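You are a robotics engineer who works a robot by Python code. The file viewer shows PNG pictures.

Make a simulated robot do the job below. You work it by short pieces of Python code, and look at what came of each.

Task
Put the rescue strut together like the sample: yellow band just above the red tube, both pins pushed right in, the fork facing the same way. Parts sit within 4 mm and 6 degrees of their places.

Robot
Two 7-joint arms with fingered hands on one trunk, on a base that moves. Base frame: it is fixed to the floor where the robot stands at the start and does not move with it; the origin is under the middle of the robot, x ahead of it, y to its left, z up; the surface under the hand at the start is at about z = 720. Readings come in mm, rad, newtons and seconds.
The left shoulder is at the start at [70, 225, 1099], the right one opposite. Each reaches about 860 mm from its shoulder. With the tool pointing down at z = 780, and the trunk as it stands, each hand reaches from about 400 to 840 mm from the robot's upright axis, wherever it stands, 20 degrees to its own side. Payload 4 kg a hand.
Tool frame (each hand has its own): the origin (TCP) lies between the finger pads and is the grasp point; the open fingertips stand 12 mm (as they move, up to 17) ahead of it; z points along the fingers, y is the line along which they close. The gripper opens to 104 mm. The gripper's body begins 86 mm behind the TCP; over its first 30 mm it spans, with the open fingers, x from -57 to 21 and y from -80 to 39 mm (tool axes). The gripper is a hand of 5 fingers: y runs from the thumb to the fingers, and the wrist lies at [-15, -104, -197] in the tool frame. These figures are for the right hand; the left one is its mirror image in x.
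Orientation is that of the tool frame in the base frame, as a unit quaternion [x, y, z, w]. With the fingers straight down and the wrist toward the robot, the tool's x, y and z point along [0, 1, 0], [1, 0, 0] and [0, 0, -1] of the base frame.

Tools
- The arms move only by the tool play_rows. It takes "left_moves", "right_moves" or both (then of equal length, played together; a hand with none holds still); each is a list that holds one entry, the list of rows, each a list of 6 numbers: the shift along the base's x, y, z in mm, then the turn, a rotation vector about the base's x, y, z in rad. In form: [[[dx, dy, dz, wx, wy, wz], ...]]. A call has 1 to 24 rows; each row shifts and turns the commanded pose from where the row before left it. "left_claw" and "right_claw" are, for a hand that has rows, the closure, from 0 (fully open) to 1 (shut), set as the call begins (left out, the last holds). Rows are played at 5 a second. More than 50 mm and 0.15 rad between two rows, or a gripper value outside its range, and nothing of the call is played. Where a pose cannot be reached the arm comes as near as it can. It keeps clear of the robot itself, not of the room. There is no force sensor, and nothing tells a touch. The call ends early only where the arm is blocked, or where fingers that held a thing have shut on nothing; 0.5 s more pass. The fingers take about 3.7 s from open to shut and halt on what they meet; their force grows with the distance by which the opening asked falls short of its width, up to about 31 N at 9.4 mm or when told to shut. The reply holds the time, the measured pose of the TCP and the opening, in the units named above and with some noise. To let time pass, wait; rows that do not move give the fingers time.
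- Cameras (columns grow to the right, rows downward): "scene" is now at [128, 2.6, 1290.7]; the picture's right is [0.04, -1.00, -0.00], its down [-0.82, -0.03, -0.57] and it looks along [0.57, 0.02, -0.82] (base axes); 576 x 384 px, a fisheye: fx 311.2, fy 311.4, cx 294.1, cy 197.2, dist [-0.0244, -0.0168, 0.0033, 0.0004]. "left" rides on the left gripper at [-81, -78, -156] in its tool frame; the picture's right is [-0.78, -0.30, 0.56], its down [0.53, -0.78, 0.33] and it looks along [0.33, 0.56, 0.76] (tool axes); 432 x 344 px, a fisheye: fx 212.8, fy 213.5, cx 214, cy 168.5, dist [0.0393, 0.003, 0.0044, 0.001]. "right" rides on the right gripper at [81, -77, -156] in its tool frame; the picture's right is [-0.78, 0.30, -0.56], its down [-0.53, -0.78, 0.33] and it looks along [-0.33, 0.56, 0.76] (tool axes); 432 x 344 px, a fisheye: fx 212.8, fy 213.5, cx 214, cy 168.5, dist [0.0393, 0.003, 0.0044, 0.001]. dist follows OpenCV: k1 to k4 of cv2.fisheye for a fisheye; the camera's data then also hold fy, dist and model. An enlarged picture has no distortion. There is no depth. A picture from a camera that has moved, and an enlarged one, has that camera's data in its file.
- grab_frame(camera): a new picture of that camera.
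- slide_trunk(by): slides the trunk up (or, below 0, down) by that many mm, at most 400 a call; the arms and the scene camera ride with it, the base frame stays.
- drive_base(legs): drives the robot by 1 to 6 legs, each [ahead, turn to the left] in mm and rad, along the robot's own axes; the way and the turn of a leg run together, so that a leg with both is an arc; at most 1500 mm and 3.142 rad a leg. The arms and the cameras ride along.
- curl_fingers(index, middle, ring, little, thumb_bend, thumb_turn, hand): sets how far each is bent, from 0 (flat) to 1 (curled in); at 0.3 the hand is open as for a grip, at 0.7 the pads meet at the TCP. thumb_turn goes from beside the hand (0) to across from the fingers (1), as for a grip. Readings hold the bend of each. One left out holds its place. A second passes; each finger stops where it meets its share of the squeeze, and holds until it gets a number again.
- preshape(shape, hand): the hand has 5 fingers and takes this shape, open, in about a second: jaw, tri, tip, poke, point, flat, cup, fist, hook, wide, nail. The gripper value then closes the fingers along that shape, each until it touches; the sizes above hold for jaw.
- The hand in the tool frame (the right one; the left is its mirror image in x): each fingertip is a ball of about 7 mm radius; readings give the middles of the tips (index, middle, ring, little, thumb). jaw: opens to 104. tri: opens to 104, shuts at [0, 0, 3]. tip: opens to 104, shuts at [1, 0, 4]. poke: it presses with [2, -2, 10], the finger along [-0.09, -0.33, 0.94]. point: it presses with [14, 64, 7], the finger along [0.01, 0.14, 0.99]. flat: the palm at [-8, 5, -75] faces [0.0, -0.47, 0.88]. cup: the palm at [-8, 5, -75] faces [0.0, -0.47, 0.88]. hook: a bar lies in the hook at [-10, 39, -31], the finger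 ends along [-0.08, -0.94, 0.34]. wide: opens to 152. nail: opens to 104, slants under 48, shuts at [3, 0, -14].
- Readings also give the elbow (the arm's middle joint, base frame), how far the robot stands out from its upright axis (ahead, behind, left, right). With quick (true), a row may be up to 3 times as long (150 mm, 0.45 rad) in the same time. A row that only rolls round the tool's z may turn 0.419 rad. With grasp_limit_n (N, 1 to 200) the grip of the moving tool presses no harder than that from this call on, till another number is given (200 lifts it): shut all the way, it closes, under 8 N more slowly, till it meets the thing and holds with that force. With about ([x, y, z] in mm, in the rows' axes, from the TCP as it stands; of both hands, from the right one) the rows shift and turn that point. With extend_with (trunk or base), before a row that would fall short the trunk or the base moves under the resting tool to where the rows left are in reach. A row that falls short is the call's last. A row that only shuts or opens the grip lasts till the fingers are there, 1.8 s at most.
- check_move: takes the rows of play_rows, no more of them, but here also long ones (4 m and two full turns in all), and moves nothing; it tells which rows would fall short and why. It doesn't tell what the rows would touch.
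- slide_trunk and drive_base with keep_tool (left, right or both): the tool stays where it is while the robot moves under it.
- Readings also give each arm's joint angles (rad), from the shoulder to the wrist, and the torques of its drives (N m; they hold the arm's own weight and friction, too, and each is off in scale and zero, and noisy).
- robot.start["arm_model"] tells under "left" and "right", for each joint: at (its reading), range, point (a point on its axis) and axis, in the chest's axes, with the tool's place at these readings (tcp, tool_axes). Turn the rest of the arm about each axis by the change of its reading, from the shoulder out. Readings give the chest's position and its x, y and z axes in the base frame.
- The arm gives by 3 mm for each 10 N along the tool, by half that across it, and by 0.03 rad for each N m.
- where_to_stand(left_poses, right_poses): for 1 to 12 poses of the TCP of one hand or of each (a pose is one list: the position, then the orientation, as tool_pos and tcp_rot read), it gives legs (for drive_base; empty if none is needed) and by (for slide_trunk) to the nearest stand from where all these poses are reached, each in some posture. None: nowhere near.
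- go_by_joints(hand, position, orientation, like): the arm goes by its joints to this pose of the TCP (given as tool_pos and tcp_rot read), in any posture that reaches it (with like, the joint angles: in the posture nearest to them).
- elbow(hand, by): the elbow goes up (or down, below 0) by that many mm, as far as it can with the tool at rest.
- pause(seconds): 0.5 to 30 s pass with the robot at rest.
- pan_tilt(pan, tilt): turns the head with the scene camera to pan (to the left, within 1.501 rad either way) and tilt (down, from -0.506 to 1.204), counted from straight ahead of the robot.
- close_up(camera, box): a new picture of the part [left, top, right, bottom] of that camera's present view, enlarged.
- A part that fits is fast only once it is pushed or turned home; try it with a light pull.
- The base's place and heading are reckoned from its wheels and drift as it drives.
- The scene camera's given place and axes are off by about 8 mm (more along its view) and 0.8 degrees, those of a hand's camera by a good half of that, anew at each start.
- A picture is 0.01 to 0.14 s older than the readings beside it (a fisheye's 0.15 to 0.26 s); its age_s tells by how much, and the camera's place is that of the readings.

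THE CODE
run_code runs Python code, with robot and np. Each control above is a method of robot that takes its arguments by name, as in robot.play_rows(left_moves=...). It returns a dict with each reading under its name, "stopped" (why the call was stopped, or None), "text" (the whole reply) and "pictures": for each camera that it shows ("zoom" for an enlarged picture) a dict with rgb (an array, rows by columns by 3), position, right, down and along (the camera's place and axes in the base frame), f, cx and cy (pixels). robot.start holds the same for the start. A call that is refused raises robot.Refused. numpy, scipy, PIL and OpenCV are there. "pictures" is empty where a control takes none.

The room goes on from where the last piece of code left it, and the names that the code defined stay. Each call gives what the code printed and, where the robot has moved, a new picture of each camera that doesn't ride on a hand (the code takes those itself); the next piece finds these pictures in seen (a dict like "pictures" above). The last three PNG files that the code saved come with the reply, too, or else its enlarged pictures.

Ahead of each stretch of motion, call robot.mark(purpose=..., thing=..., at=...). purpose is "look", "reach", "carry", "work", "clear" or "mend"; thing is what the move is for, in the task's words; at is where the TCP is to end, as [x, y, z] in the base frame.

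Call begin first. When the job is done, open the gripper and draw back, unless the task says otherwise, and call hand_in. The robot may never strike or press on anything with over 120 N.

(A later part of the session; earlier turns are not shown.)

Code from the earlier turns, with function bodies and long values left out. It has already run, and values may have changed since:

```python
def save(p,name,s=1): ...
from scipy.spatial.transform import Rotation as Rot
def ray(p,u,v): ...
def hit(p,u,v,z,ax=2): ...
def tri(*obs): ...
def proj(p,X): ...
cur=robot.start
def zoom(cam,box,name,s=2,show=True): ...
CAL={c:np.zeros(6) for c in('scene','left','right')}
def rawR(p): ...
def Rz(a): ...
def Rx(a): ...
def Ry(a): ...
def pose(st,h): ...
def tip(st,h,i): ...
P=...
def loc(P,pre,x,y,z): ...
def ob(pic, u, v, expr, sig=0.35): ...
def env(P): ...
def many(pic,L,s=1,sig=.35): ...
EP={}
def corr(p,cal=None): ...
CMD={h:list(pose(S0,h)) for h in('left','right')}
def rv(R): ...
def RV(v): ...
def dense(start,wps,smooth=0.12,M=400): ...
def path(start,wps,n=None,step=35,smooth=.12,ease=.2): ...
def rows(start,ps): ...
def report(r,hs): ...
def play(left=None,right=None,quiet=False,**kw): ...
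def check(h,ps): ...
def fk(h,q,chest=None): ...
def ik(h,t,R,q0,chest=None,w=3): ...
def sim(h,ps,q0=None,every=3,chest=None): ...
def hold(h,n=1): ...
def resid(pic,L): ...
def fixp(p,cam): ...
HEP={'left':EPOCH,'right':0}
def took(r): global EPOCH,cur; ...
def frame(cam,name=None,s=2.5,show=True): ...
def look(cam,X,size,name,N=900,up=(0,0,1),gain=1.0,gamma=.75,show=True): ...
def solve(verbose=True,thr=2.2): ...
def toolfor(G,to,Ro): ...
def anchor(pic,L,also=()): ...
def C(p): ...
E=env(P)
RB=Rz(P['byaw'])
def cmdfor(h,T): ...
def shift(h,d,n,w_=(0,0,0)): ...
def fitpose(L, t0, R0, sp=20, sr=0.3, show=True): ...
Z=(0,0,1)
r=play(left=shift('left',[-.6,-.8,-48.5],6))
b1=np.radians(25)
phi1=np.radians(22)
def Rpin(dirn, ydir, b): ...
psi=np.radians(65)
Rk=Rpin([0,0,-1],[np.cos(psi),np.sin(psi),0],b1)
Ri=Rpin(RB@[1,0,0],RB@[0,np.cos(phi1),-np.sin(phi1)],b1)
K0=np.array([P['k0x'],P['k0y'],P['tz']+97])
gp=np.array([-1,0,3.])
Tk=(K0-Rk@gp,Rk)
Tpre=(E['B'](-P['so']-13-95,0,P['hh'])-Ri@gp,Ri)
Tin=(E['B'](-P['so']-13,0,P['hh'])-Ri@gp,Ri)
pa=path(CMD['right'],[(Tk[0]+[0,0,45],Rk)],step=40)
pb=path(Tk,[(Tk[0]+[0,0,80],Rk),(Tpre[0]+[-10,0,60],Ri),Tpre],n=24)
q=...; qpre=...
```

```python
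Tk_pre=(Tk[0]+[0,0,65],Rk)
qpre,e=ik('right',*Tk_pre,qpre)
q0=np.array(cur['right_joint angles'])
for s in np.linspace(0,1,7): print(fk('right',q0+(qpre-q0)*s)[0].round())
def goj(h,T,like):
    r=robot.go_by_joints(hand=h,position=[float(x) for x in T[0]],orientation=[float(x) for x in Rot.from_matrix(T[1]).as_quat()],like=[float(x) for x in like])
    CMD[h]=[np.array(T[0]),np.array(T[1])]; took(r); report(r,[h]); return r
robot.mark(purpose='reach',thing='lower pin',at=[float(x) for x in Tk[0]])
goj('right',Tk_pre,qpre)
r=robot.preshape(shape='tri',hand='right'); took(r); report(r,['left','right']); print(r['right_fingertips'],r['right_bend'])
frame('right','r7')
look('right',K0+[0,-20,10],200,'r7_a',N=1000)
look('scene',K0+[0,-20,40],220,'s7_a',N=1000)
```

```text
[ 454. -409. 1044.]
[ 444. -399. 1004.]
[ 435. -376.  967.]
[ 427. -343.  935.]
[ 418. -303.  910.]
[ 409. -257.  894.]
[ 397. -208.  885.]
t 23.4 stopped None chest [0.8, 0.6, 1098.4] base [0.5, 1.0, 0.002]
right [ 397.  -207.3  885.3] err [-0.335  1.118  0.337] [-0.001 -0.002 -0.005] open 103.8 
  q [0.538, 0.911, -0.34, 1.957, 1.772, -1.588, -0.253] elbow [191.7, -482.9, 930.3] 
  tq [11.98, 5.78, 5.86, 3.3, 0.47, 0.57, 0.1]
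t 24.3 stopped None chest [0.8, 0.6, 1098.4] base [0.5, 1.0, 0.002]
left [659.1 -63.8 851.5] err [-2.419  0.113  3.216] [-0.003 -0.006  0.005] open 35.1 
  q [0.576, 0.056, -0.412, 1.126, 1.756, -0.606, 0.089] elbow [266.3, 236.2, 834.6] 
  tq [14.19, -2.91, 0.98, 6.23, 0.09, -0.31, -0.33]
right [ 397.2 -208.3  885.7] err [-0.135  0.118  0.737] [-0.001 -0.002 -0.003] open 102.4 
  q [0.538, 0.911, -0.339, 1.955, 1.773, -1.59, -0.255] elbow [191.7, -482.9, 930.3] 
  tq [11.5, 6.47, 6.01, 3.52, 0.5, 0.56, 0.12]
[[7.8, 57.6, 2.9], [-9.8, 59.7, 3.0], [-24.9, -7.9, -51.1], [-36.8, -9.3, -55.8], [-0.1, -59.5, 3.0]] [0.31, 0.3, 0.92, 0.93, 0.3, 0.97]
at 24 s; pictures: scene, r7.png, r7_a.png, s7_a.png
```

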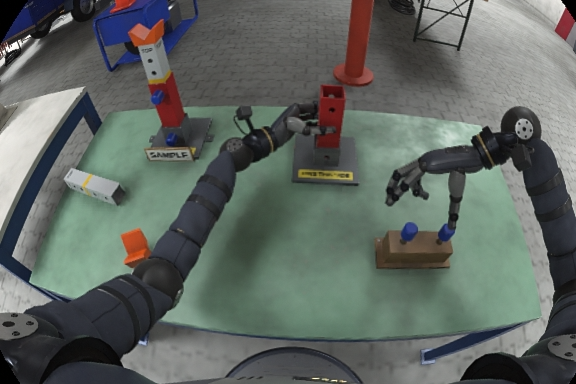

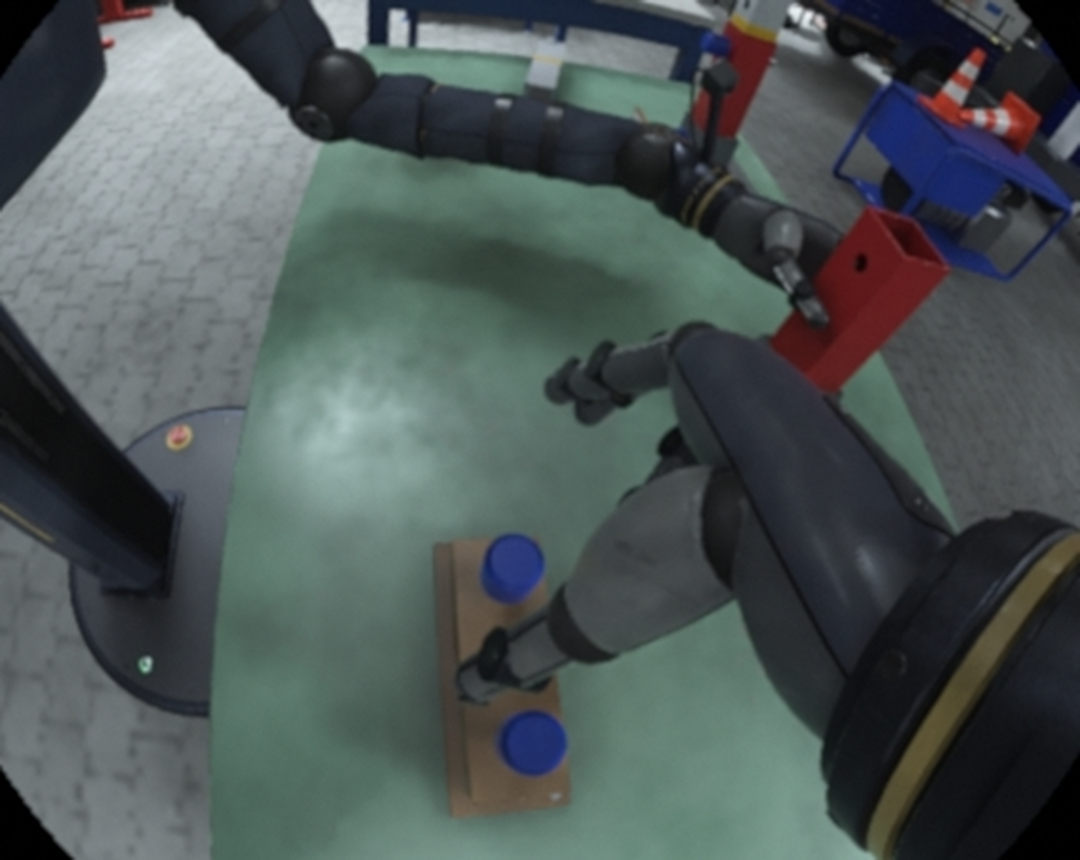

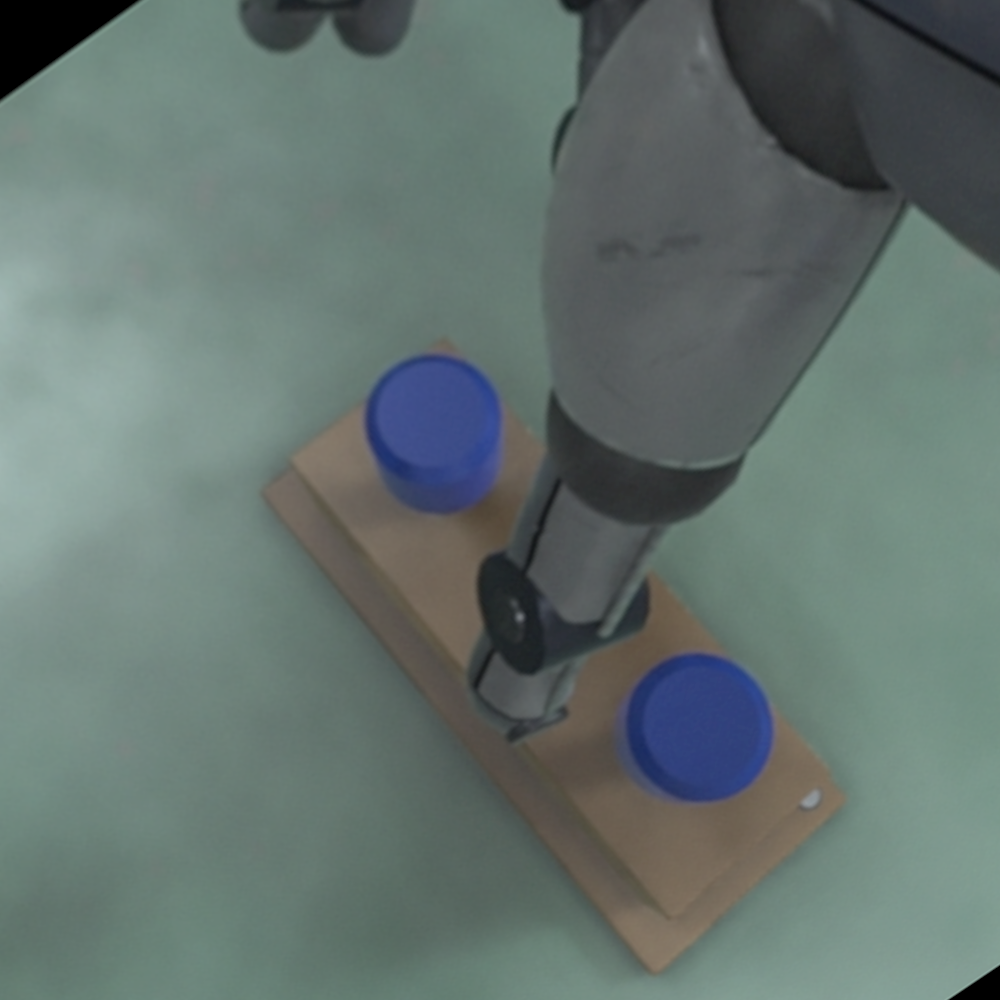

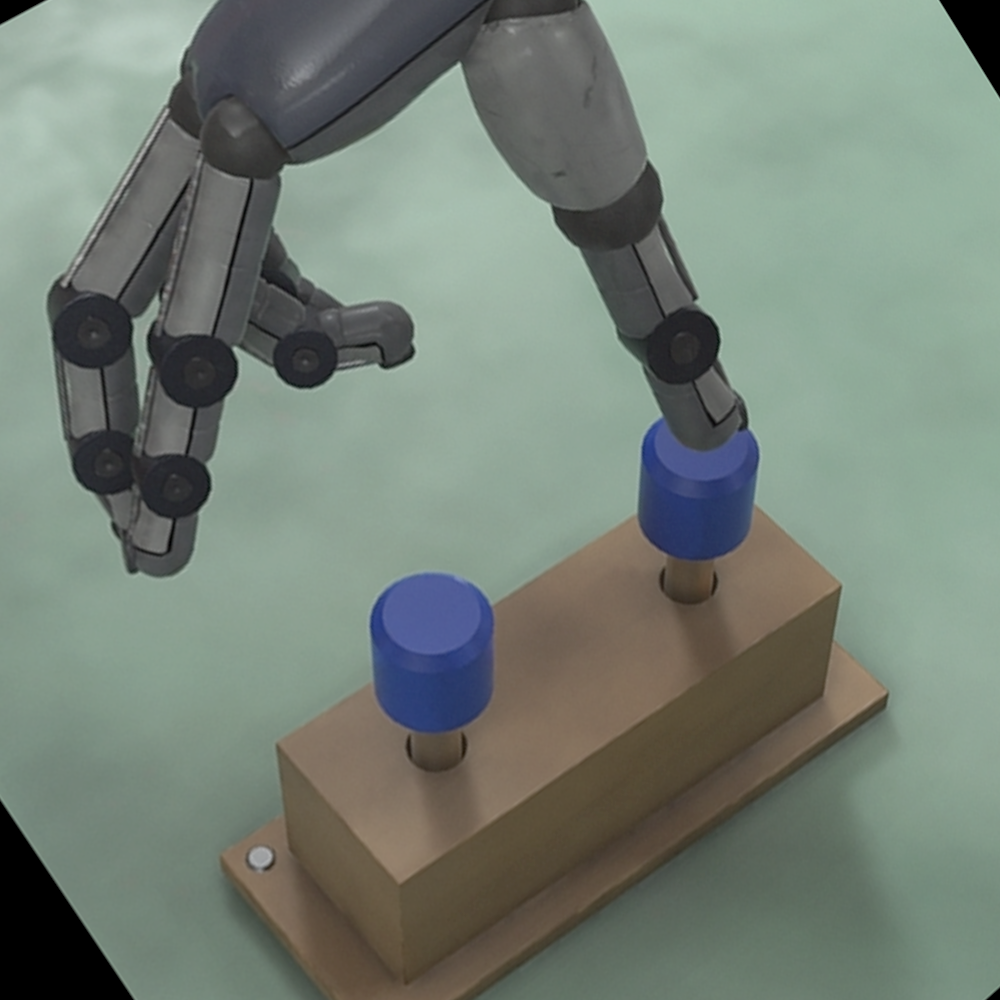

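```python
L=[(435,410,'np.array([k0x,k0y,tz+kz])'),(702,724,'np.array([k1x,k1y,tz+kz])'),(291,459,'H(-ha,hb,hz)'),(677,917,'H(-ha,-hb,hz)')]
resid('r7_a',L)
L2=[(432,616,'np.array([k0x,k0y,tz+kz])'),(275,745,'H(ha,hb,hz)'),(400,883,'H(-ha,hb,hz)'),(842,584,'H(-ha,-hb,hz)')]
resid('s7_a',L2)
for u,v,i in [(161,543,0),(706,412,4)]:
    X=tip(cur,'right',i); o,d=ray(C('s7_a'),u,v); w_=X-o; print(i,-(w_-d*(w_@d)))
for u,v,i in [(279,12,0),(371,17,1)]:
    X=tip(cur,'right',i); o,d=ray(C('r7_a'),u,v); w_=X-o; print(i,-(w_-d*(w_@d)))
```

```text
r7_a np.array([k0x,k0y,tz+kz]) [1.381 1.371 0.659]
r7_a np.array([k1x,k1y,tz+kz]) [0.831 1.663 0.056]
r7_a H(-ha,hb,hz) [0.859 1.035 0.408]
r7_a H(-ha,-hb,hz) [ 2.293  1.818 -0.143]
s7_a np.array([k0x,k0y,tz+kz]) [-0.466  0.092 -0.312]
s7_a H(ha,hb,hz) [-0.181  0.434 -0.248]
s7_a H(-ha,hb,hz) [ 0.029 -0.304  0.116]
s7_a H(-ha,-hb,hz) [ 0.218  0.254 -0.049]
0 [-0.485 -0.501 -0.16 ]
4 [ 0.168 -1.82   1.23 ]
0 [-0.276  0.214  0.06 ]
1 [-1.35  -0.357 -0.758]
at 24 s; pictures: none, as the robot has not moved
```

```python
many('r7_a',L[:3],sig=.4); solve(False); E=env(P); print(CAL['right'],EP[('right',HEP['right'])])
K0=np.array([P['k0x']+.7,P['k0y']+.7,P['tz']+97]); Tk=(K0-Rk@gp,Rk)
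r=play(right=path(CMD['right'],[cmdfor('right',Tk)],n=6),right_claw=0.5); print(r['right_fingertips'])
t,R=pose(cur,'right'); print('knob in tool',R.T@(K0-t))
look('right',K0,90,'r8_a',N=800)
look('scene',K0,100,'s8_a',N=800)
look('left',K0,110,'l8_a',N=800)
```

```text
rms 0.7050037227418844
('r_base2', 274.75, 282.25, 'B(-so,-so,ph)') [ 0.254 -0.748]
('s3_b', 192.0, 256.0, 'B(si,si,sh)') [-0.4   -0.427]
('l3_b', 480.0, 652.0, 'B(-so,0,hh)') [0.707 0.201]
[-1.145  0.82   0.209 -0.001 -0.006 -0.002] [-0.322  0.365 -0.231 -0.    -0.     0.   ]
t 25.9 stopped None chest [0.8, 0.6, 1098.5] base [0.5, 1.0, 0.002]
right [ 399.5 -206.7  820. ] err [1.381 0.826 0.63 ] [-0.    -0.005 -0.007] open 52.1 
  q [0.417, 0.887, -0.375, 1.902, 1.684, -1.504, -0.386] elbow [175.6, -477.5, 909.3] 
  tq [10.84, 6.65, 6.06, 4.4, 0.49, 0.53, 0.15]
[[8.9, 32.0, 4.2], [-9.3, 33.6, 4.0], [-25.4, -7.2, -54.6], [-36.4, -7.6, -60.9], [0.7, -34.1, 1.9]]
knob in tool [ 0.023 -1.294  3.353]
no view l8_a [np.float64(280.64349502379287), np.float64(353.11269578760755), np.float64(361.5876787396014), 344]
at 26 s; pictures: scene, r8_a.png, s8_a.png
```

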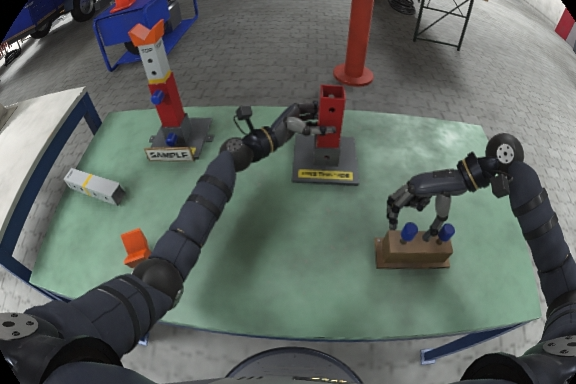

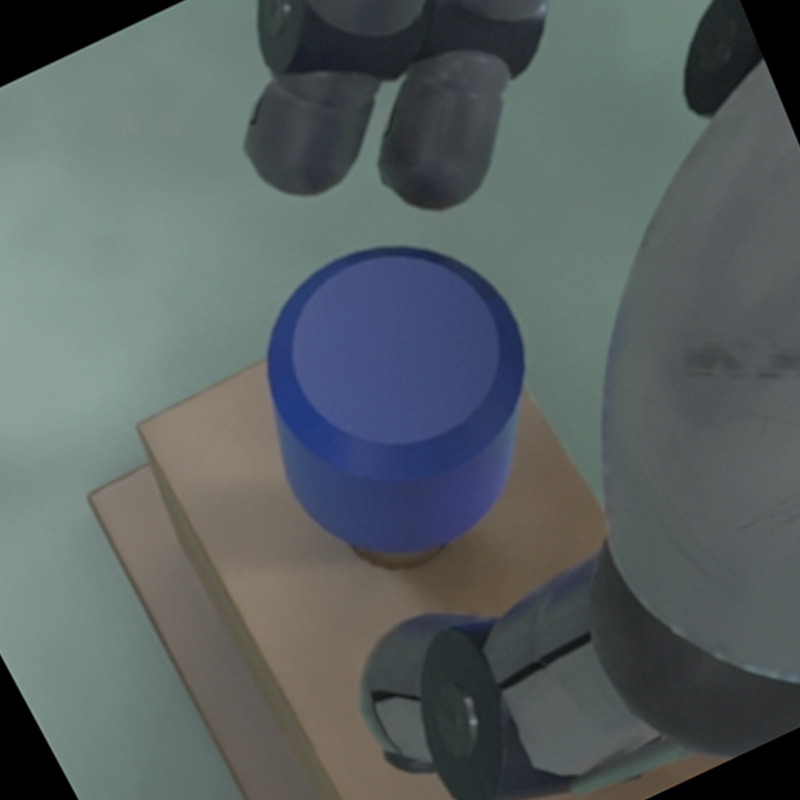

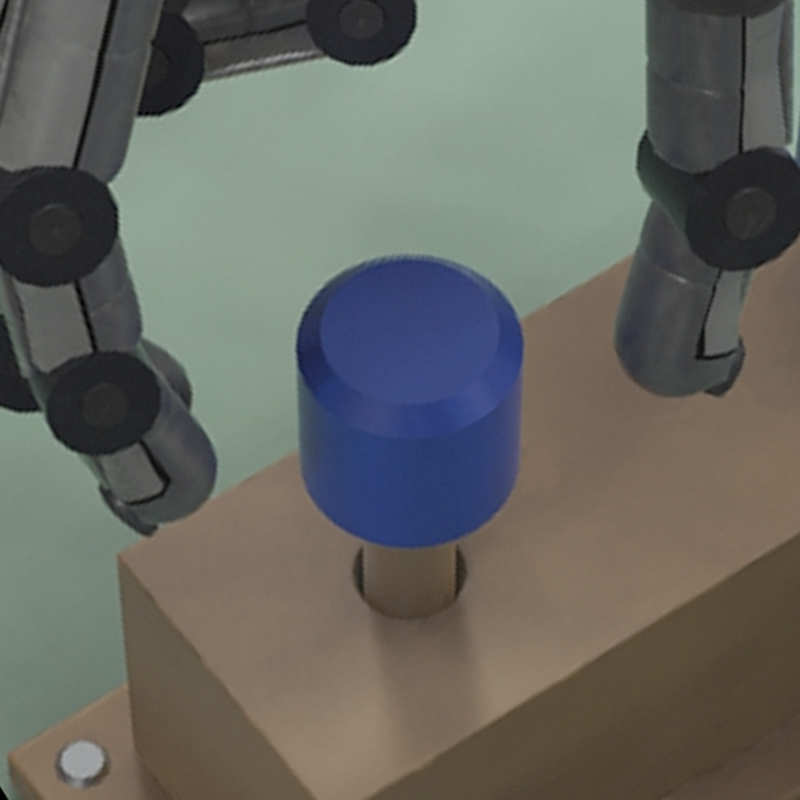

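```python
r=play(right=hold('right'),right_claw=1.0); print(r['right_fingertips'])
look('right',K0,90,'r9_a',N=800)
look('scene',K0,100,'s9_a',N=800)
```

```text
t 27.8 stopped None chest [0.8, 0.6, 1098.4] base [0.5, 1.0, 0.002]
right [ 399.5 -206.8  820.1] err [1.381 0.726 0.73 ] [-0.002 -0.005 -0.007] open 18.7 
  q [0.415, 0.887, -0.375, 1.902, 1.682, -1.503, -0.386] elbow [175.6, -477.5, 909.3] 
  tq [11.32, 6.47, 6.09, 4.42, 0.62, 0.38, 0.18]
[[9.6, 16.0, 4.0], [-11.2, 16.3, 2.9], [-25.2, -6.5, -59.9], [-36.0, -7.0, -66.4], [-0.1, -17.4, 2.0]]
at 28 s; pictures: scene, r9_a.png, s9_a.png
```

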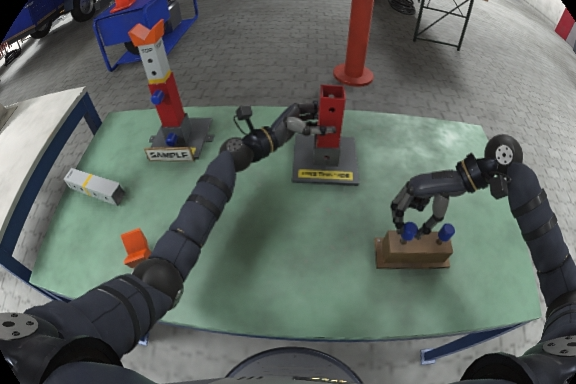

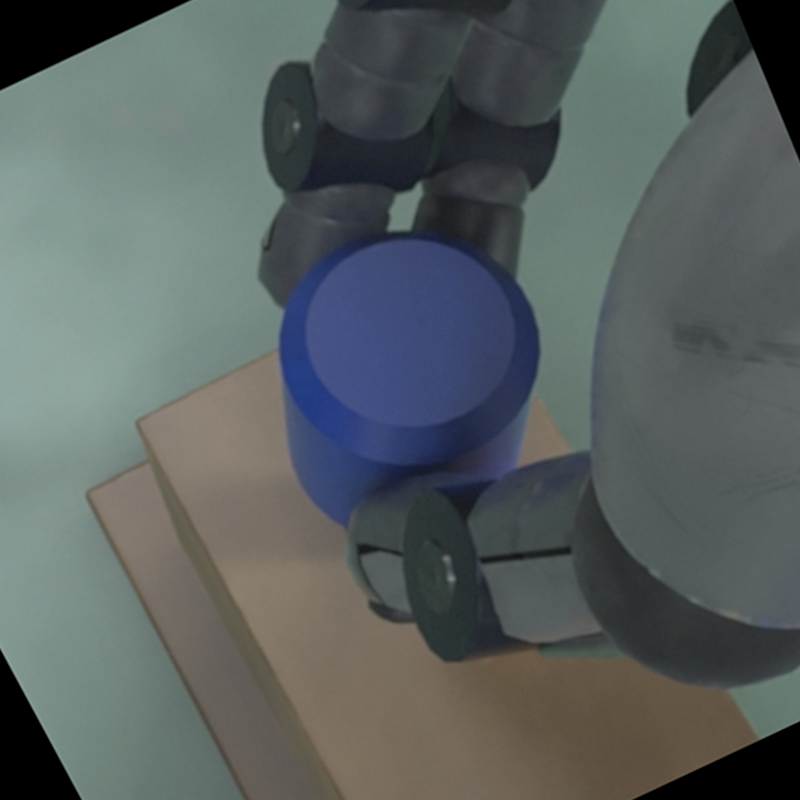

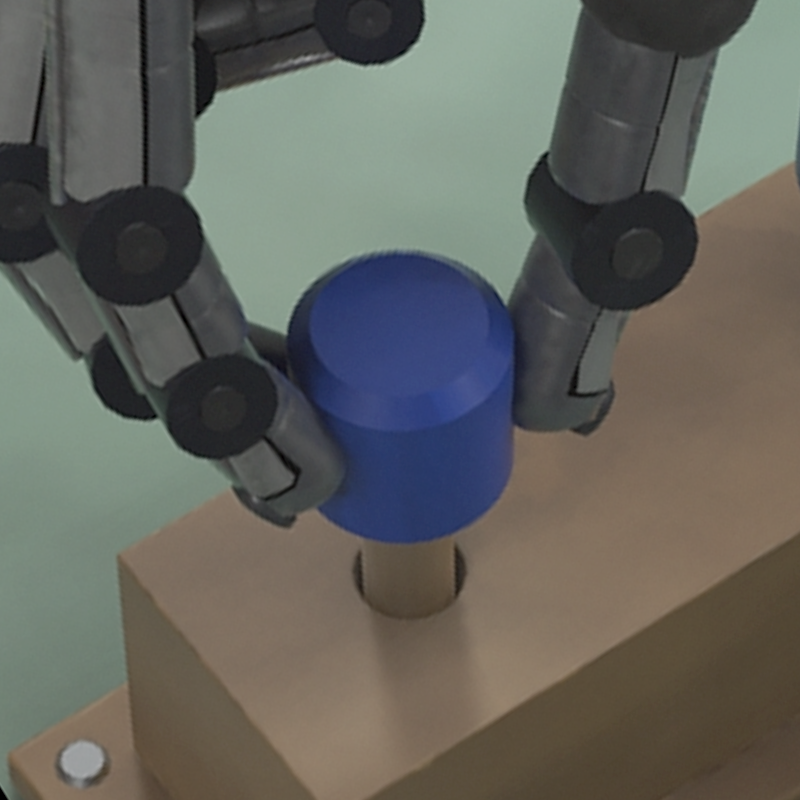

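```python
robot.mark(purpose='carry',thing='lower pin',at=[float(x) for x in Tpre[0]])
r=play(right=shift('right',[0,0,75],6)); print(r['right_fingertips'])
look('right',K0+[0,0,60],110,'r10_a',N=800)
look('scene',K0+[0,0,30],150,'s10_a',N=1000)
```

```text
t 29.4 stopped None chest [0.8, 0.6, 1098.4] base [0.5, 1.0, 0.002]
right [ 397.3 -209.2  894.1] err [-0.819 -1.674 -0.27 ] [-0.003  0.002  0.002] open 17.2 
  q [0.571, 0.906, -0.347, 1.95, 1.785, -1.611, -0.239] elbow [196.9, -483.1, 933.1] 
  tq [11.59, 5.9, 6.07, 3.18, 0.66, 0.58, 0.13]
[[8.8, 14.9, 3.8], [-9.1, 16.8, 4.6], [-25.3, -4.8, -65.1], [-36.6, -5.9, -71.0], [-0.6, -18.8, 2.2]]
at 29 s; pictures: scene, r10_a.png, s10_a.png
```

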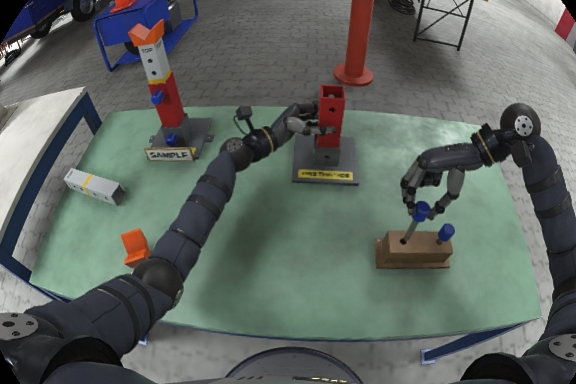

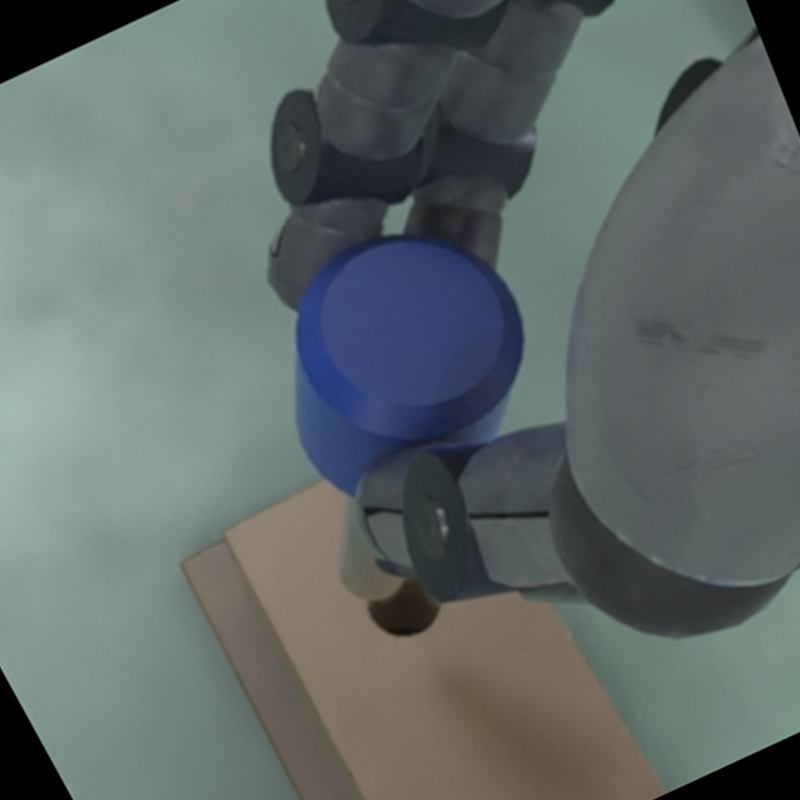

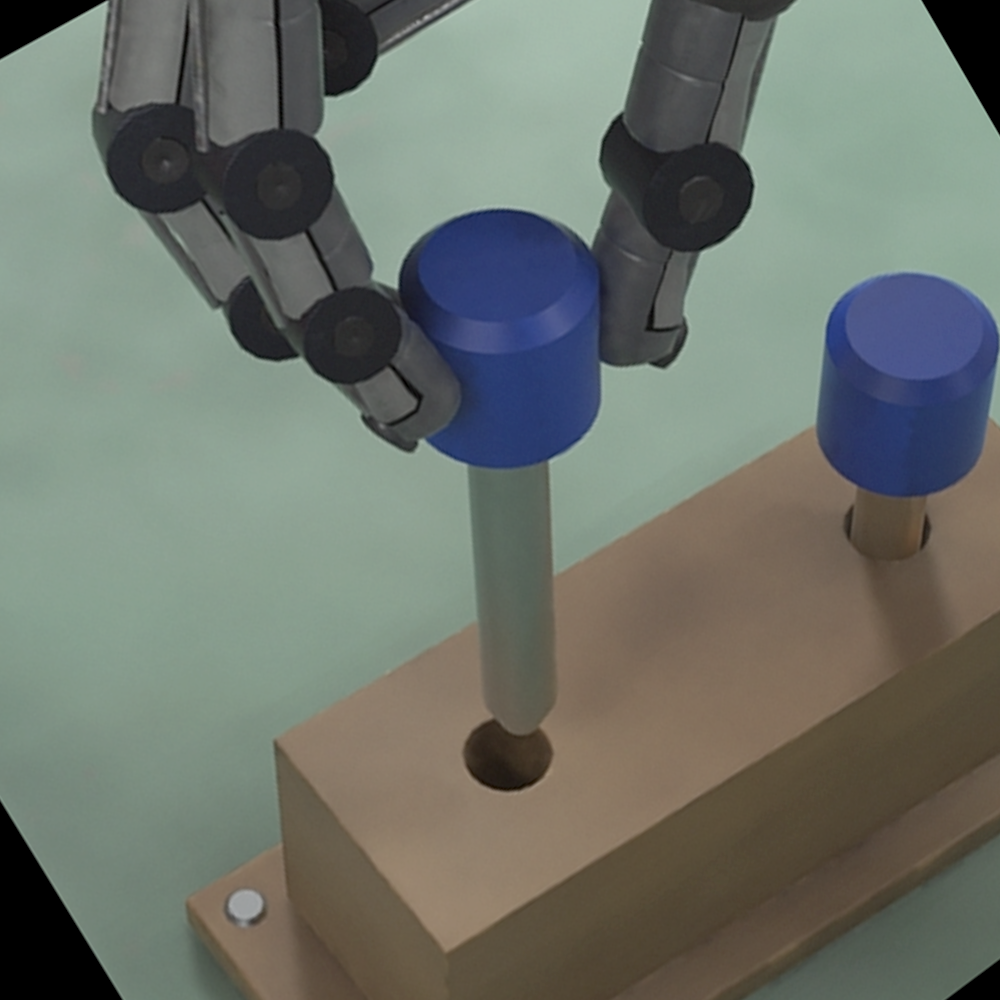

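```python
anchor('r10_a',[(223,532,'H(-ha,hb,hz)'),(404,604,'np.array([k0x,k0y,tz+hz])')])
anchor('s10_a',[(274,739,'H(ha,hb,hz)'),(447,951,'H(-ha,hb,hz)'),(508,754,'np.array([k0x,k0y,tz+hz])')])
A,ra=tri((C('s10_a'),499,267),(C('r10_a'),411,322)); Bp,rb=tri((C('s10_a'),520,697),(C('r10_a'),371,570))
t,R=pose(cur,'right'); d=(Bp-A)/np.linalg.norm(Bp-A)
print(A,ra,Bp,rb,np.linalg.norm(Bp-A),d,'tool',R.T@(A-t),R.T@d)
```

```text
r10_a shift [-0.276  1.142  0.267] spread [0.59 0.59]
s10_a shift [-0.002  0.235 -0.086] spread [0.17 0.06 0.15]
[ 398.254 -206.624  900.895] [0.7, 0.7] [ 391.245 -205.975  802.842] [0.2, 0.2] 98.30525161207943 [-0.071  0.007 -0.997] tool [ 3.082  2.716 -6.07 ] [-0.363 -0.021  0.932]
at 29 s; pictures: none, as the robot has not moved
```

```python
dp=np.array([-.363,-.01,.932]);dp/=np.linalg.norm(dp); ap=np.array([4,1,-8.]); LP=105
def pinframe(d):
    y=np.array([0,1,0.]);y=y-d*(y@d);y/=np.linalg.norm(y); return np.c_[np.cross(y,d),y,d]
def Tpin(tipw,phi,dirw=None):
    dw=RB@[1,0,0] if dirw is None else dirw
    R=Rpin(dw,RB@[0,np.cos(phi),-np.sin(phi)],0)@pinframe(dp).T
    return (np.array(tipw)-R@(ap+LP*dp),R)
phi1=np.radians(23)
Tpre=Tpin(E['B'](-P['so']-15,0,P['hh']),phi1); Tin=Tpin(E['B'](-P['so']+77,0,P['hh']),phi1)
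pb=path(CMD['right'],[(Tpre[0]+[-25,-10,55],Tpre[1]),Tpre],n=18,smooth=.25)
for t,R in pb[::2]+[Tpre,Tin]: print('tip',(t+R@(ap+LP*dp)).round(),'cam',(t+R@[86,-85,-167]).round(),'top',(t+R@[-50,30,-40]).round())
check('right',pb+[Tin])
```

```text
tip [ 396. -203.  797.] cam [ 353. -277. 1080.] top [ 469. -202.  910.]
tip [ 421. -195.  790.] cam [ 338. -254. 1068.] top [ 474. -182.  912.]
tip [ 455. -182.  784.] cam [ 317. -226. 1043.] top [ 478. -153.  913.]
tip [ 488. -166.  784.] cam [ 300. -202. 1010.] top [ 479. -124.  911.]
tip [ 519. -147.  788.] cam [ 288. -183.  971.] top [478. -96. 906.]
tip [ 545. -125.  796.] cam [ 284. -169.  928.] top [475. -69. 896.]
tip [ 567. -100.  806.] cam [ 287. -160.  882.] top [472. -43. 882.]
tip [587. -76. 799.] cam [ 303. -152.  831.] top [477. -21. 853.]
tip [605. -63. 770.] cam [ 322. -145.  788.] top [491. -10. 816.]
tip [609. -61. 762.] cam [ 326. -144.  779.] top [495.  -8. 808.]
tip [701. -62. 762.] cam [ 418. -145.  779.] top [587.  -9. 808.]
every row is in reach
right fingertips at the last pose, as now bent (base frame): [[606.0, -51.0, 748.0], [612.0, -43.0, 763.0], [553.0, -46.0, 808.0], [553.0, -42.0, 821.0], [607.0, -77.0, 770.0]]
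at 29 s; pictures: scene
```

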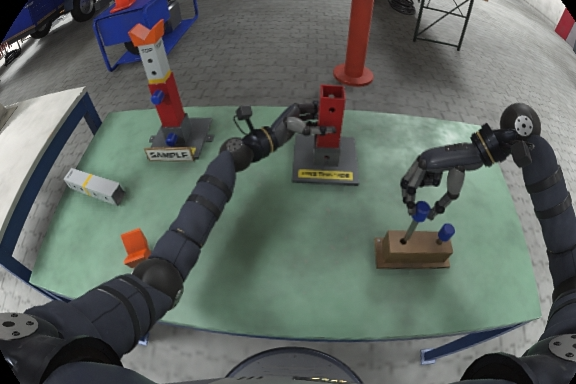

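```python
pb=[(t+[0,0,14*np.sin(np.pi*min(1,(i+1)/13))],R) for i,(t,R) in enumerate(pb)]
r=play(right=pb); print(r['right_fingertips'])
look('scene',E['B'](-80,0,42),160,'s11_a',N=1100)
look('left',E['B'](-85,0,42),170,'l11_a',N=1100)
look('right',E['B'](-70,0,42),110,'r11_a',N=900)
```

```text
t 33.5 stopped None chest [0.9, 0.6, 1098.4] base [0.5, 1.0, 0.002]
right [513.3 -59.  761.5] err [ 0.072  0.386 -1.489] [-0.003 -0.     0.003] open 16.6 
  q [0.466, 0.614, -1.086, 2.082, -0.014, -0.915, -0.852] elbow [202.1, -402.3, 855.2] 
  tq [10.92, 1.49, 5.38, 6.41, -0.68, 0.89, 0.18]
[[11.5, 14.6, 4.8], [-7.7, 16.7, 4.3], [-25.3, -4.8, -65.1], [-36.6, -5.9, -71.0], [0.1, -18.6, 2.3]]
at 33 s; pictures: scene, s11_a.png, l11_a.png, r11_a.png
```

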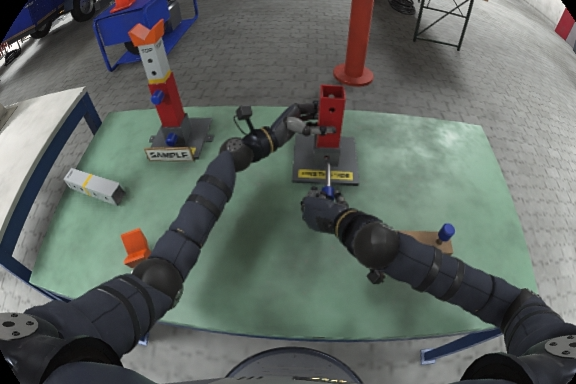

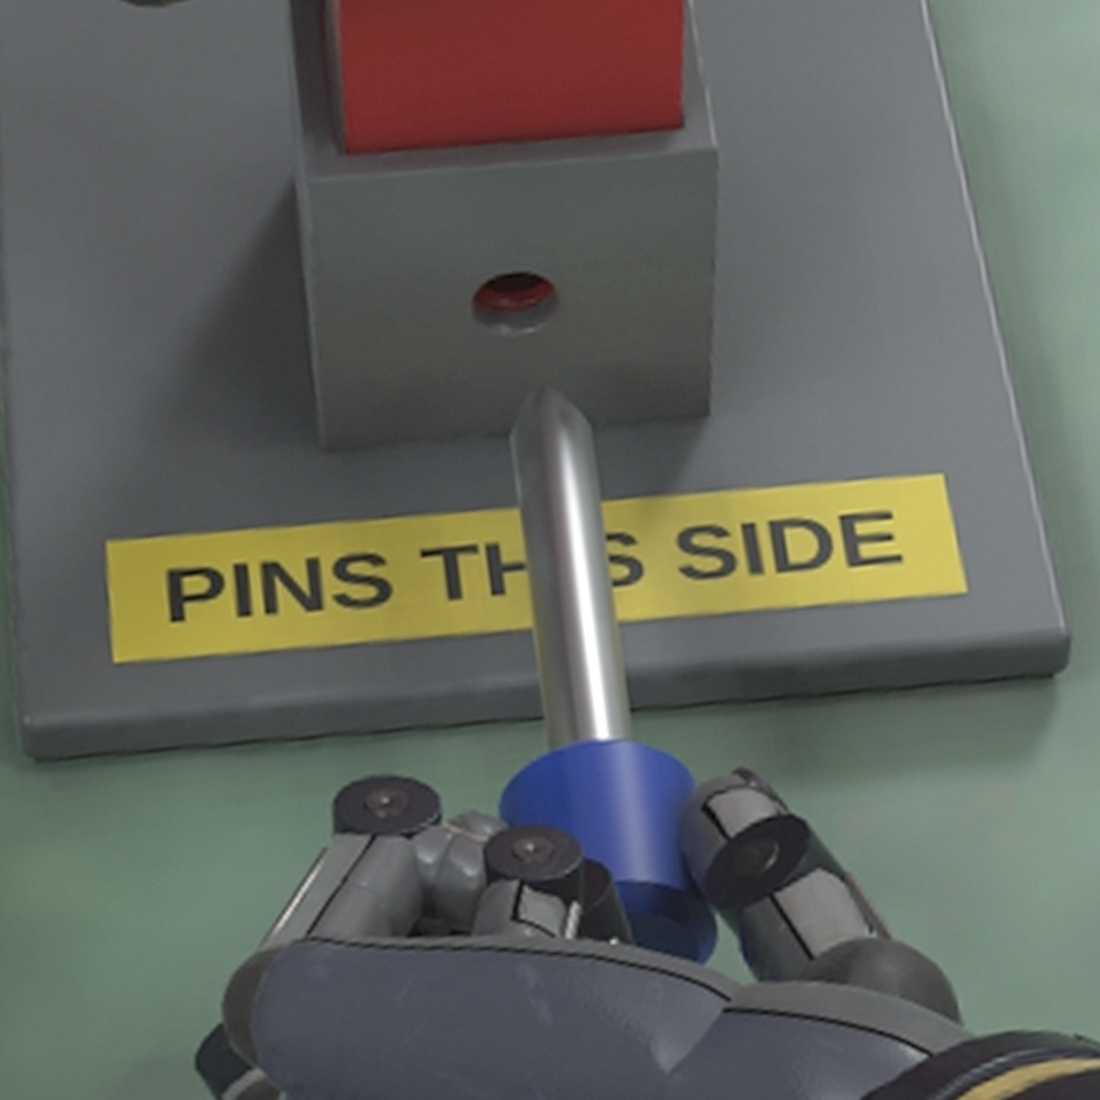

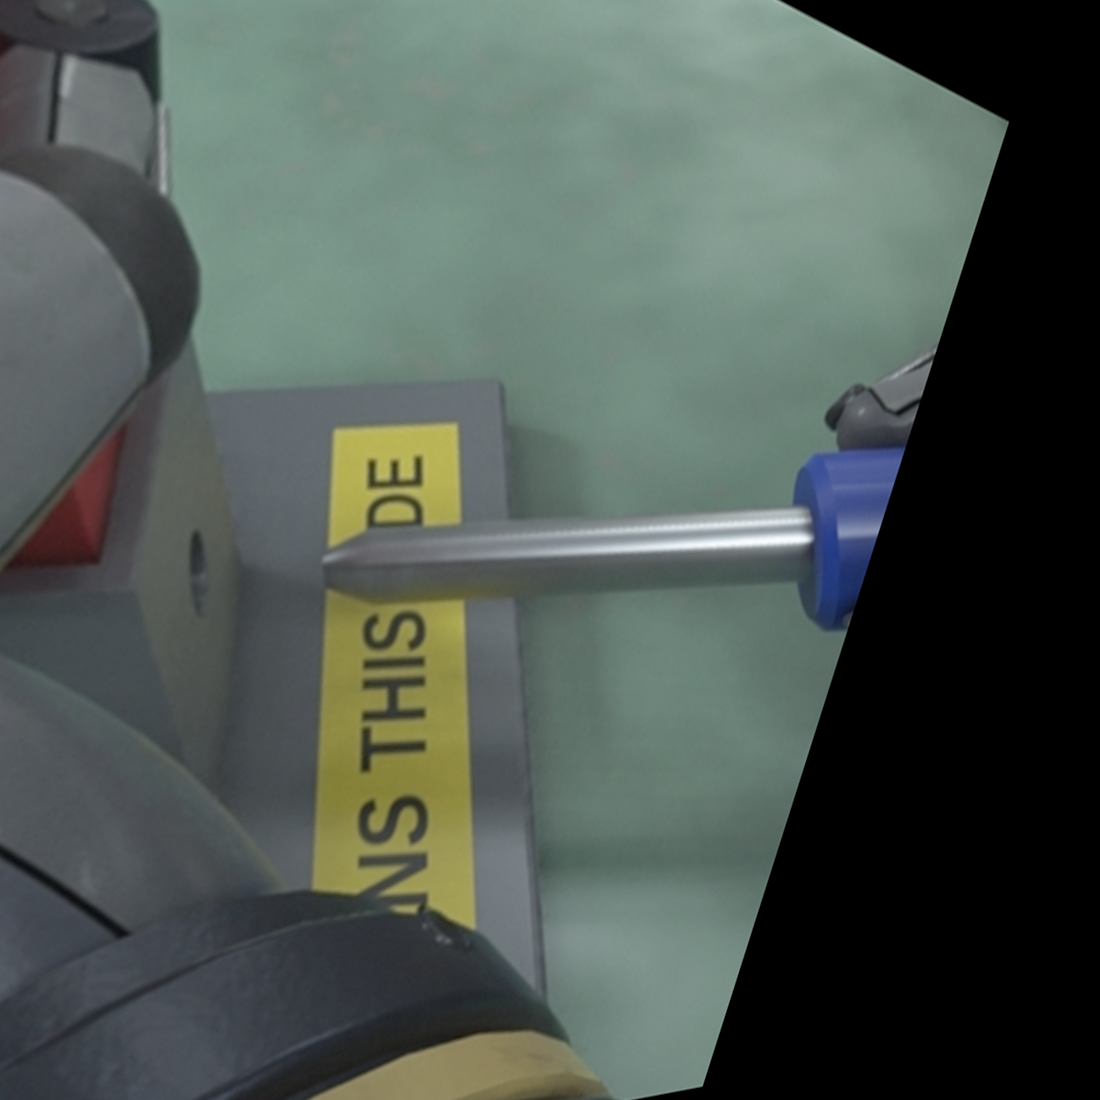

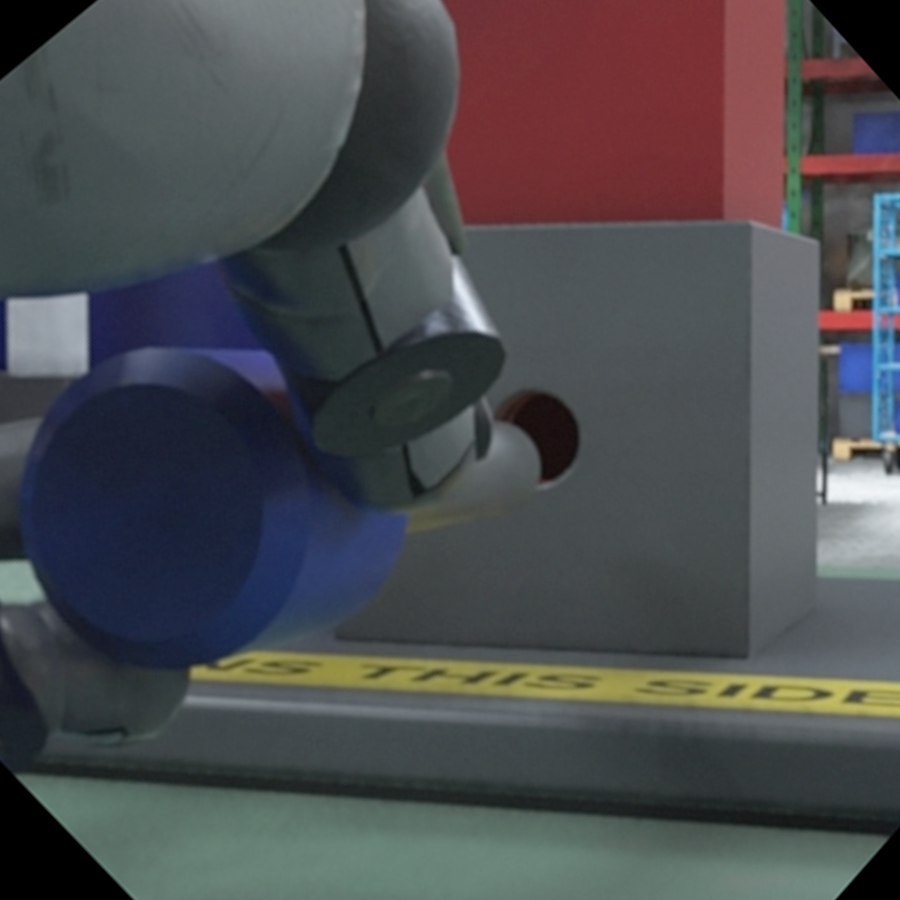

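```python
Ls=[(514.5,303,'B(-so,0,hh)'),(106,542,'B(lx1,ly,ph)'),(944,474,'B(lx1,-ly,ph)'),(967,593,'B(lx0,-ly,ph)'),(113,662,'B(lx0,ly,ph)'),(310,181,'B(-so,so,sh)'),(719,148,'B(-so,-so,sh)')]
Ll=[(198,572,'B(-so,0,hh)'),(333,429,'B(lx1,-ly,ph)'),(457,423,'B(lx0,-ly,ph)'),(132,589,'B(-so,so,sh)')]
Lr=[(535,439,'B(-so,0,hh)'),(751,221,'B(-so,-so,sh)'),(749,657,'B(-so,-so,ph)'),(335,638,'B(-so,so,ph)'),(819,240,'B(so,-so,sh)')]
many('l11_a',Ll,sig=.3);many('r11_a',Lr,sig=.3);solve();E=env(P);RB=Rz(P['byaw'])
anchor('s11_a',Ls);anchor('l11_a',Ll);anchor('r11_a',Lr)
t,R=pose(cur,'right'); O3=(0,0,0)
tp,Rp=fitpose([('s11_a',553,440,O3,Z),('s11_a',591,740,O3,Z),('s11_a',598,797,O3,Z),('s11_a',547,398,O3),
('l11_a',385,565,O3,Z),('l11_a',795,545.5,O3,Z),('l11_a',835,541,O3,Z),('l11_a',326,569,O3),
('r11_a',147,513.5,O3,Z),('r11_a',499,466,O3,Z)],t+R@(ap+LP*dp),R@pinframe(dp))
H1=E['B'](-P['so'],0,P['hh'])
print('tip rel',RB.T@(tp-H1),'dir',RB.T@Rp[:,2])
def along(pic,u,v,t0,dv):
    o,d=ray(C(pic),u,v); return np.linalg.lstsq(np.c_[dv,-d],o-t0,rcond=None)[0][0]
print('knob top',along('r11_a',147,513.5,tp,Rp[:,2]),'knob front',along('l11_a',806,544,tp,Rp[:,2]),'shoulder',along('l11_a',380,565,tp,Rp[:,2]))
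print('tool',R.T@(tp-t),R.T@Rp[:,2])
```

```text
rms 0.6956205597681842
tz=719.9, bx=654.6, by=-61.3, byaw=-0.018, so=30.3, si=25.6, sh=71.7, ph=12.4, lx0=-70.3, lx1=-46.2, ly=65.1, hh=41.9, rx=513.9, ry=110.5, ryaw=0.086, rw=24.8, rl=99.7, rh0=29.8, rh1=29.6, ix=510.9, iy=456.6, iyaw=1.331, iw=21.4, il=218.7, ib0=111.0, ib1=122.6, ih0=30.0, ih1=80.0, ih2=139.6, ih3=174.6, hx=396.0, hy=-248.5, hyaw=-0.018, ha=24.8, hb=70.1, hz=57.4, k0x=396.9, k0y=-207.9, k1x=395.2, k1y=-287.8, kz=112.1, sbx=724.2, sby=252.1, sbz=727.6
scene [  5.811  -2.127 -13.302] [10.88  -2.69  -4.252]
left [-4.002 -3.153 -4.121] [-3.054 -6.156  1.212]
right [-1.229  0.863  0.083] [-1.003 -5.721 -1.504]
('r_base2', 274.75, 282.25, 'B(-so,-so,ph)') [ 0.254 -0.737]
('s3_b', 192.0, 256.0, 'B(si,si,sh)') [-0.4  -0.42]
('l3_b', 480.0, 652.0, 'B(-so,0,hh)') [0.736 0.2  ]
s11_a shift [0.042 0.059 0.039] spread [0.16 0.1  0.09 0.25 0.28 0.23 0.12]
l11_a shift [ 0.016 -0.016  0.014] spread [0.27 0.18 0.16 0.22]
r11_a shift [-0.001 -0.013  0.003] spread [0.12 0.13 0.08 0.07 0.16]
res mm [0.34 0.26 0.22 0.87 0.35 0.47 0.07 0.81 0.25 0.11] sd [0.258 0.197 0.234 0.3   0.007 0.004]
tip rel [-18.683  -2.685  -2.654] dir [ 1.    -0.013 -0.012]
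knob top -104.15166312116658 knob front -75.98968582769726 shoulder -9.039520698648952
tool [-30.389  -2.59   87.173] [-0.347 -0.021  0.938]
at 33 s; pictures: none, as the robot has not moved
```

```python
LP=104; dp=R.T@Rp[:,2]; ap=R.T@(tp-t)-(LP+.5)*dp
T=cmdfor('right',Tpin(H1+RB@[2,0,0],phi1)); Tm=(T[0]-RB@[10,0,0],T[1])
r=play(right=path(CMD['right'],[Tm,T],n=4)); print(r['right_fingertips'])
def pinpred(H):
    t,R=pose(cur,'right'); print('pred tip',RB.T@(t+R@(ap+LP*dp)-H),RB.T@R@dp)
pinpred(H1)
look('scene',E['B'](-65,0,42),120,'s12_a',N=900)
look('left',E['B'](-70,0,42),130,'l12_a',N=900)
look('right',E['B'](-55,0,42),100,'r12_a',N=900)
```

```text
t 34.6 stopped None chest [1.0, 0.6, 1098.4] base [0.5, 1.0, 0.002]
right [534.4 -59.1 764.5] err [ 0.01  -0.862 -0.072] [ 0.003  0.002 -0.003] open 16.6 
  q [0.508, 0.607, -1.08, 2.03, 0.031, -0.869, -0.867] elbow [218.4, -400.8, 857.8] 
  tq [11.61, 1.44, 5.79, 6.44, -0.65, 0.9, 0.11]
[[9.8, 15.3, 4.3], [-9.8, 15.6, 3.6], [-25.3, -4.8, -65.1], [-36.6, -5.9, -71.0], [1.4, -17.3, 3.1]]
pred tip [ 1.947 -1.834  1.189] [ 1.    -0.006 -0.002]
at 35 s; pictures: scene, s12_a.png, l12_a.png, r12_a.png
```

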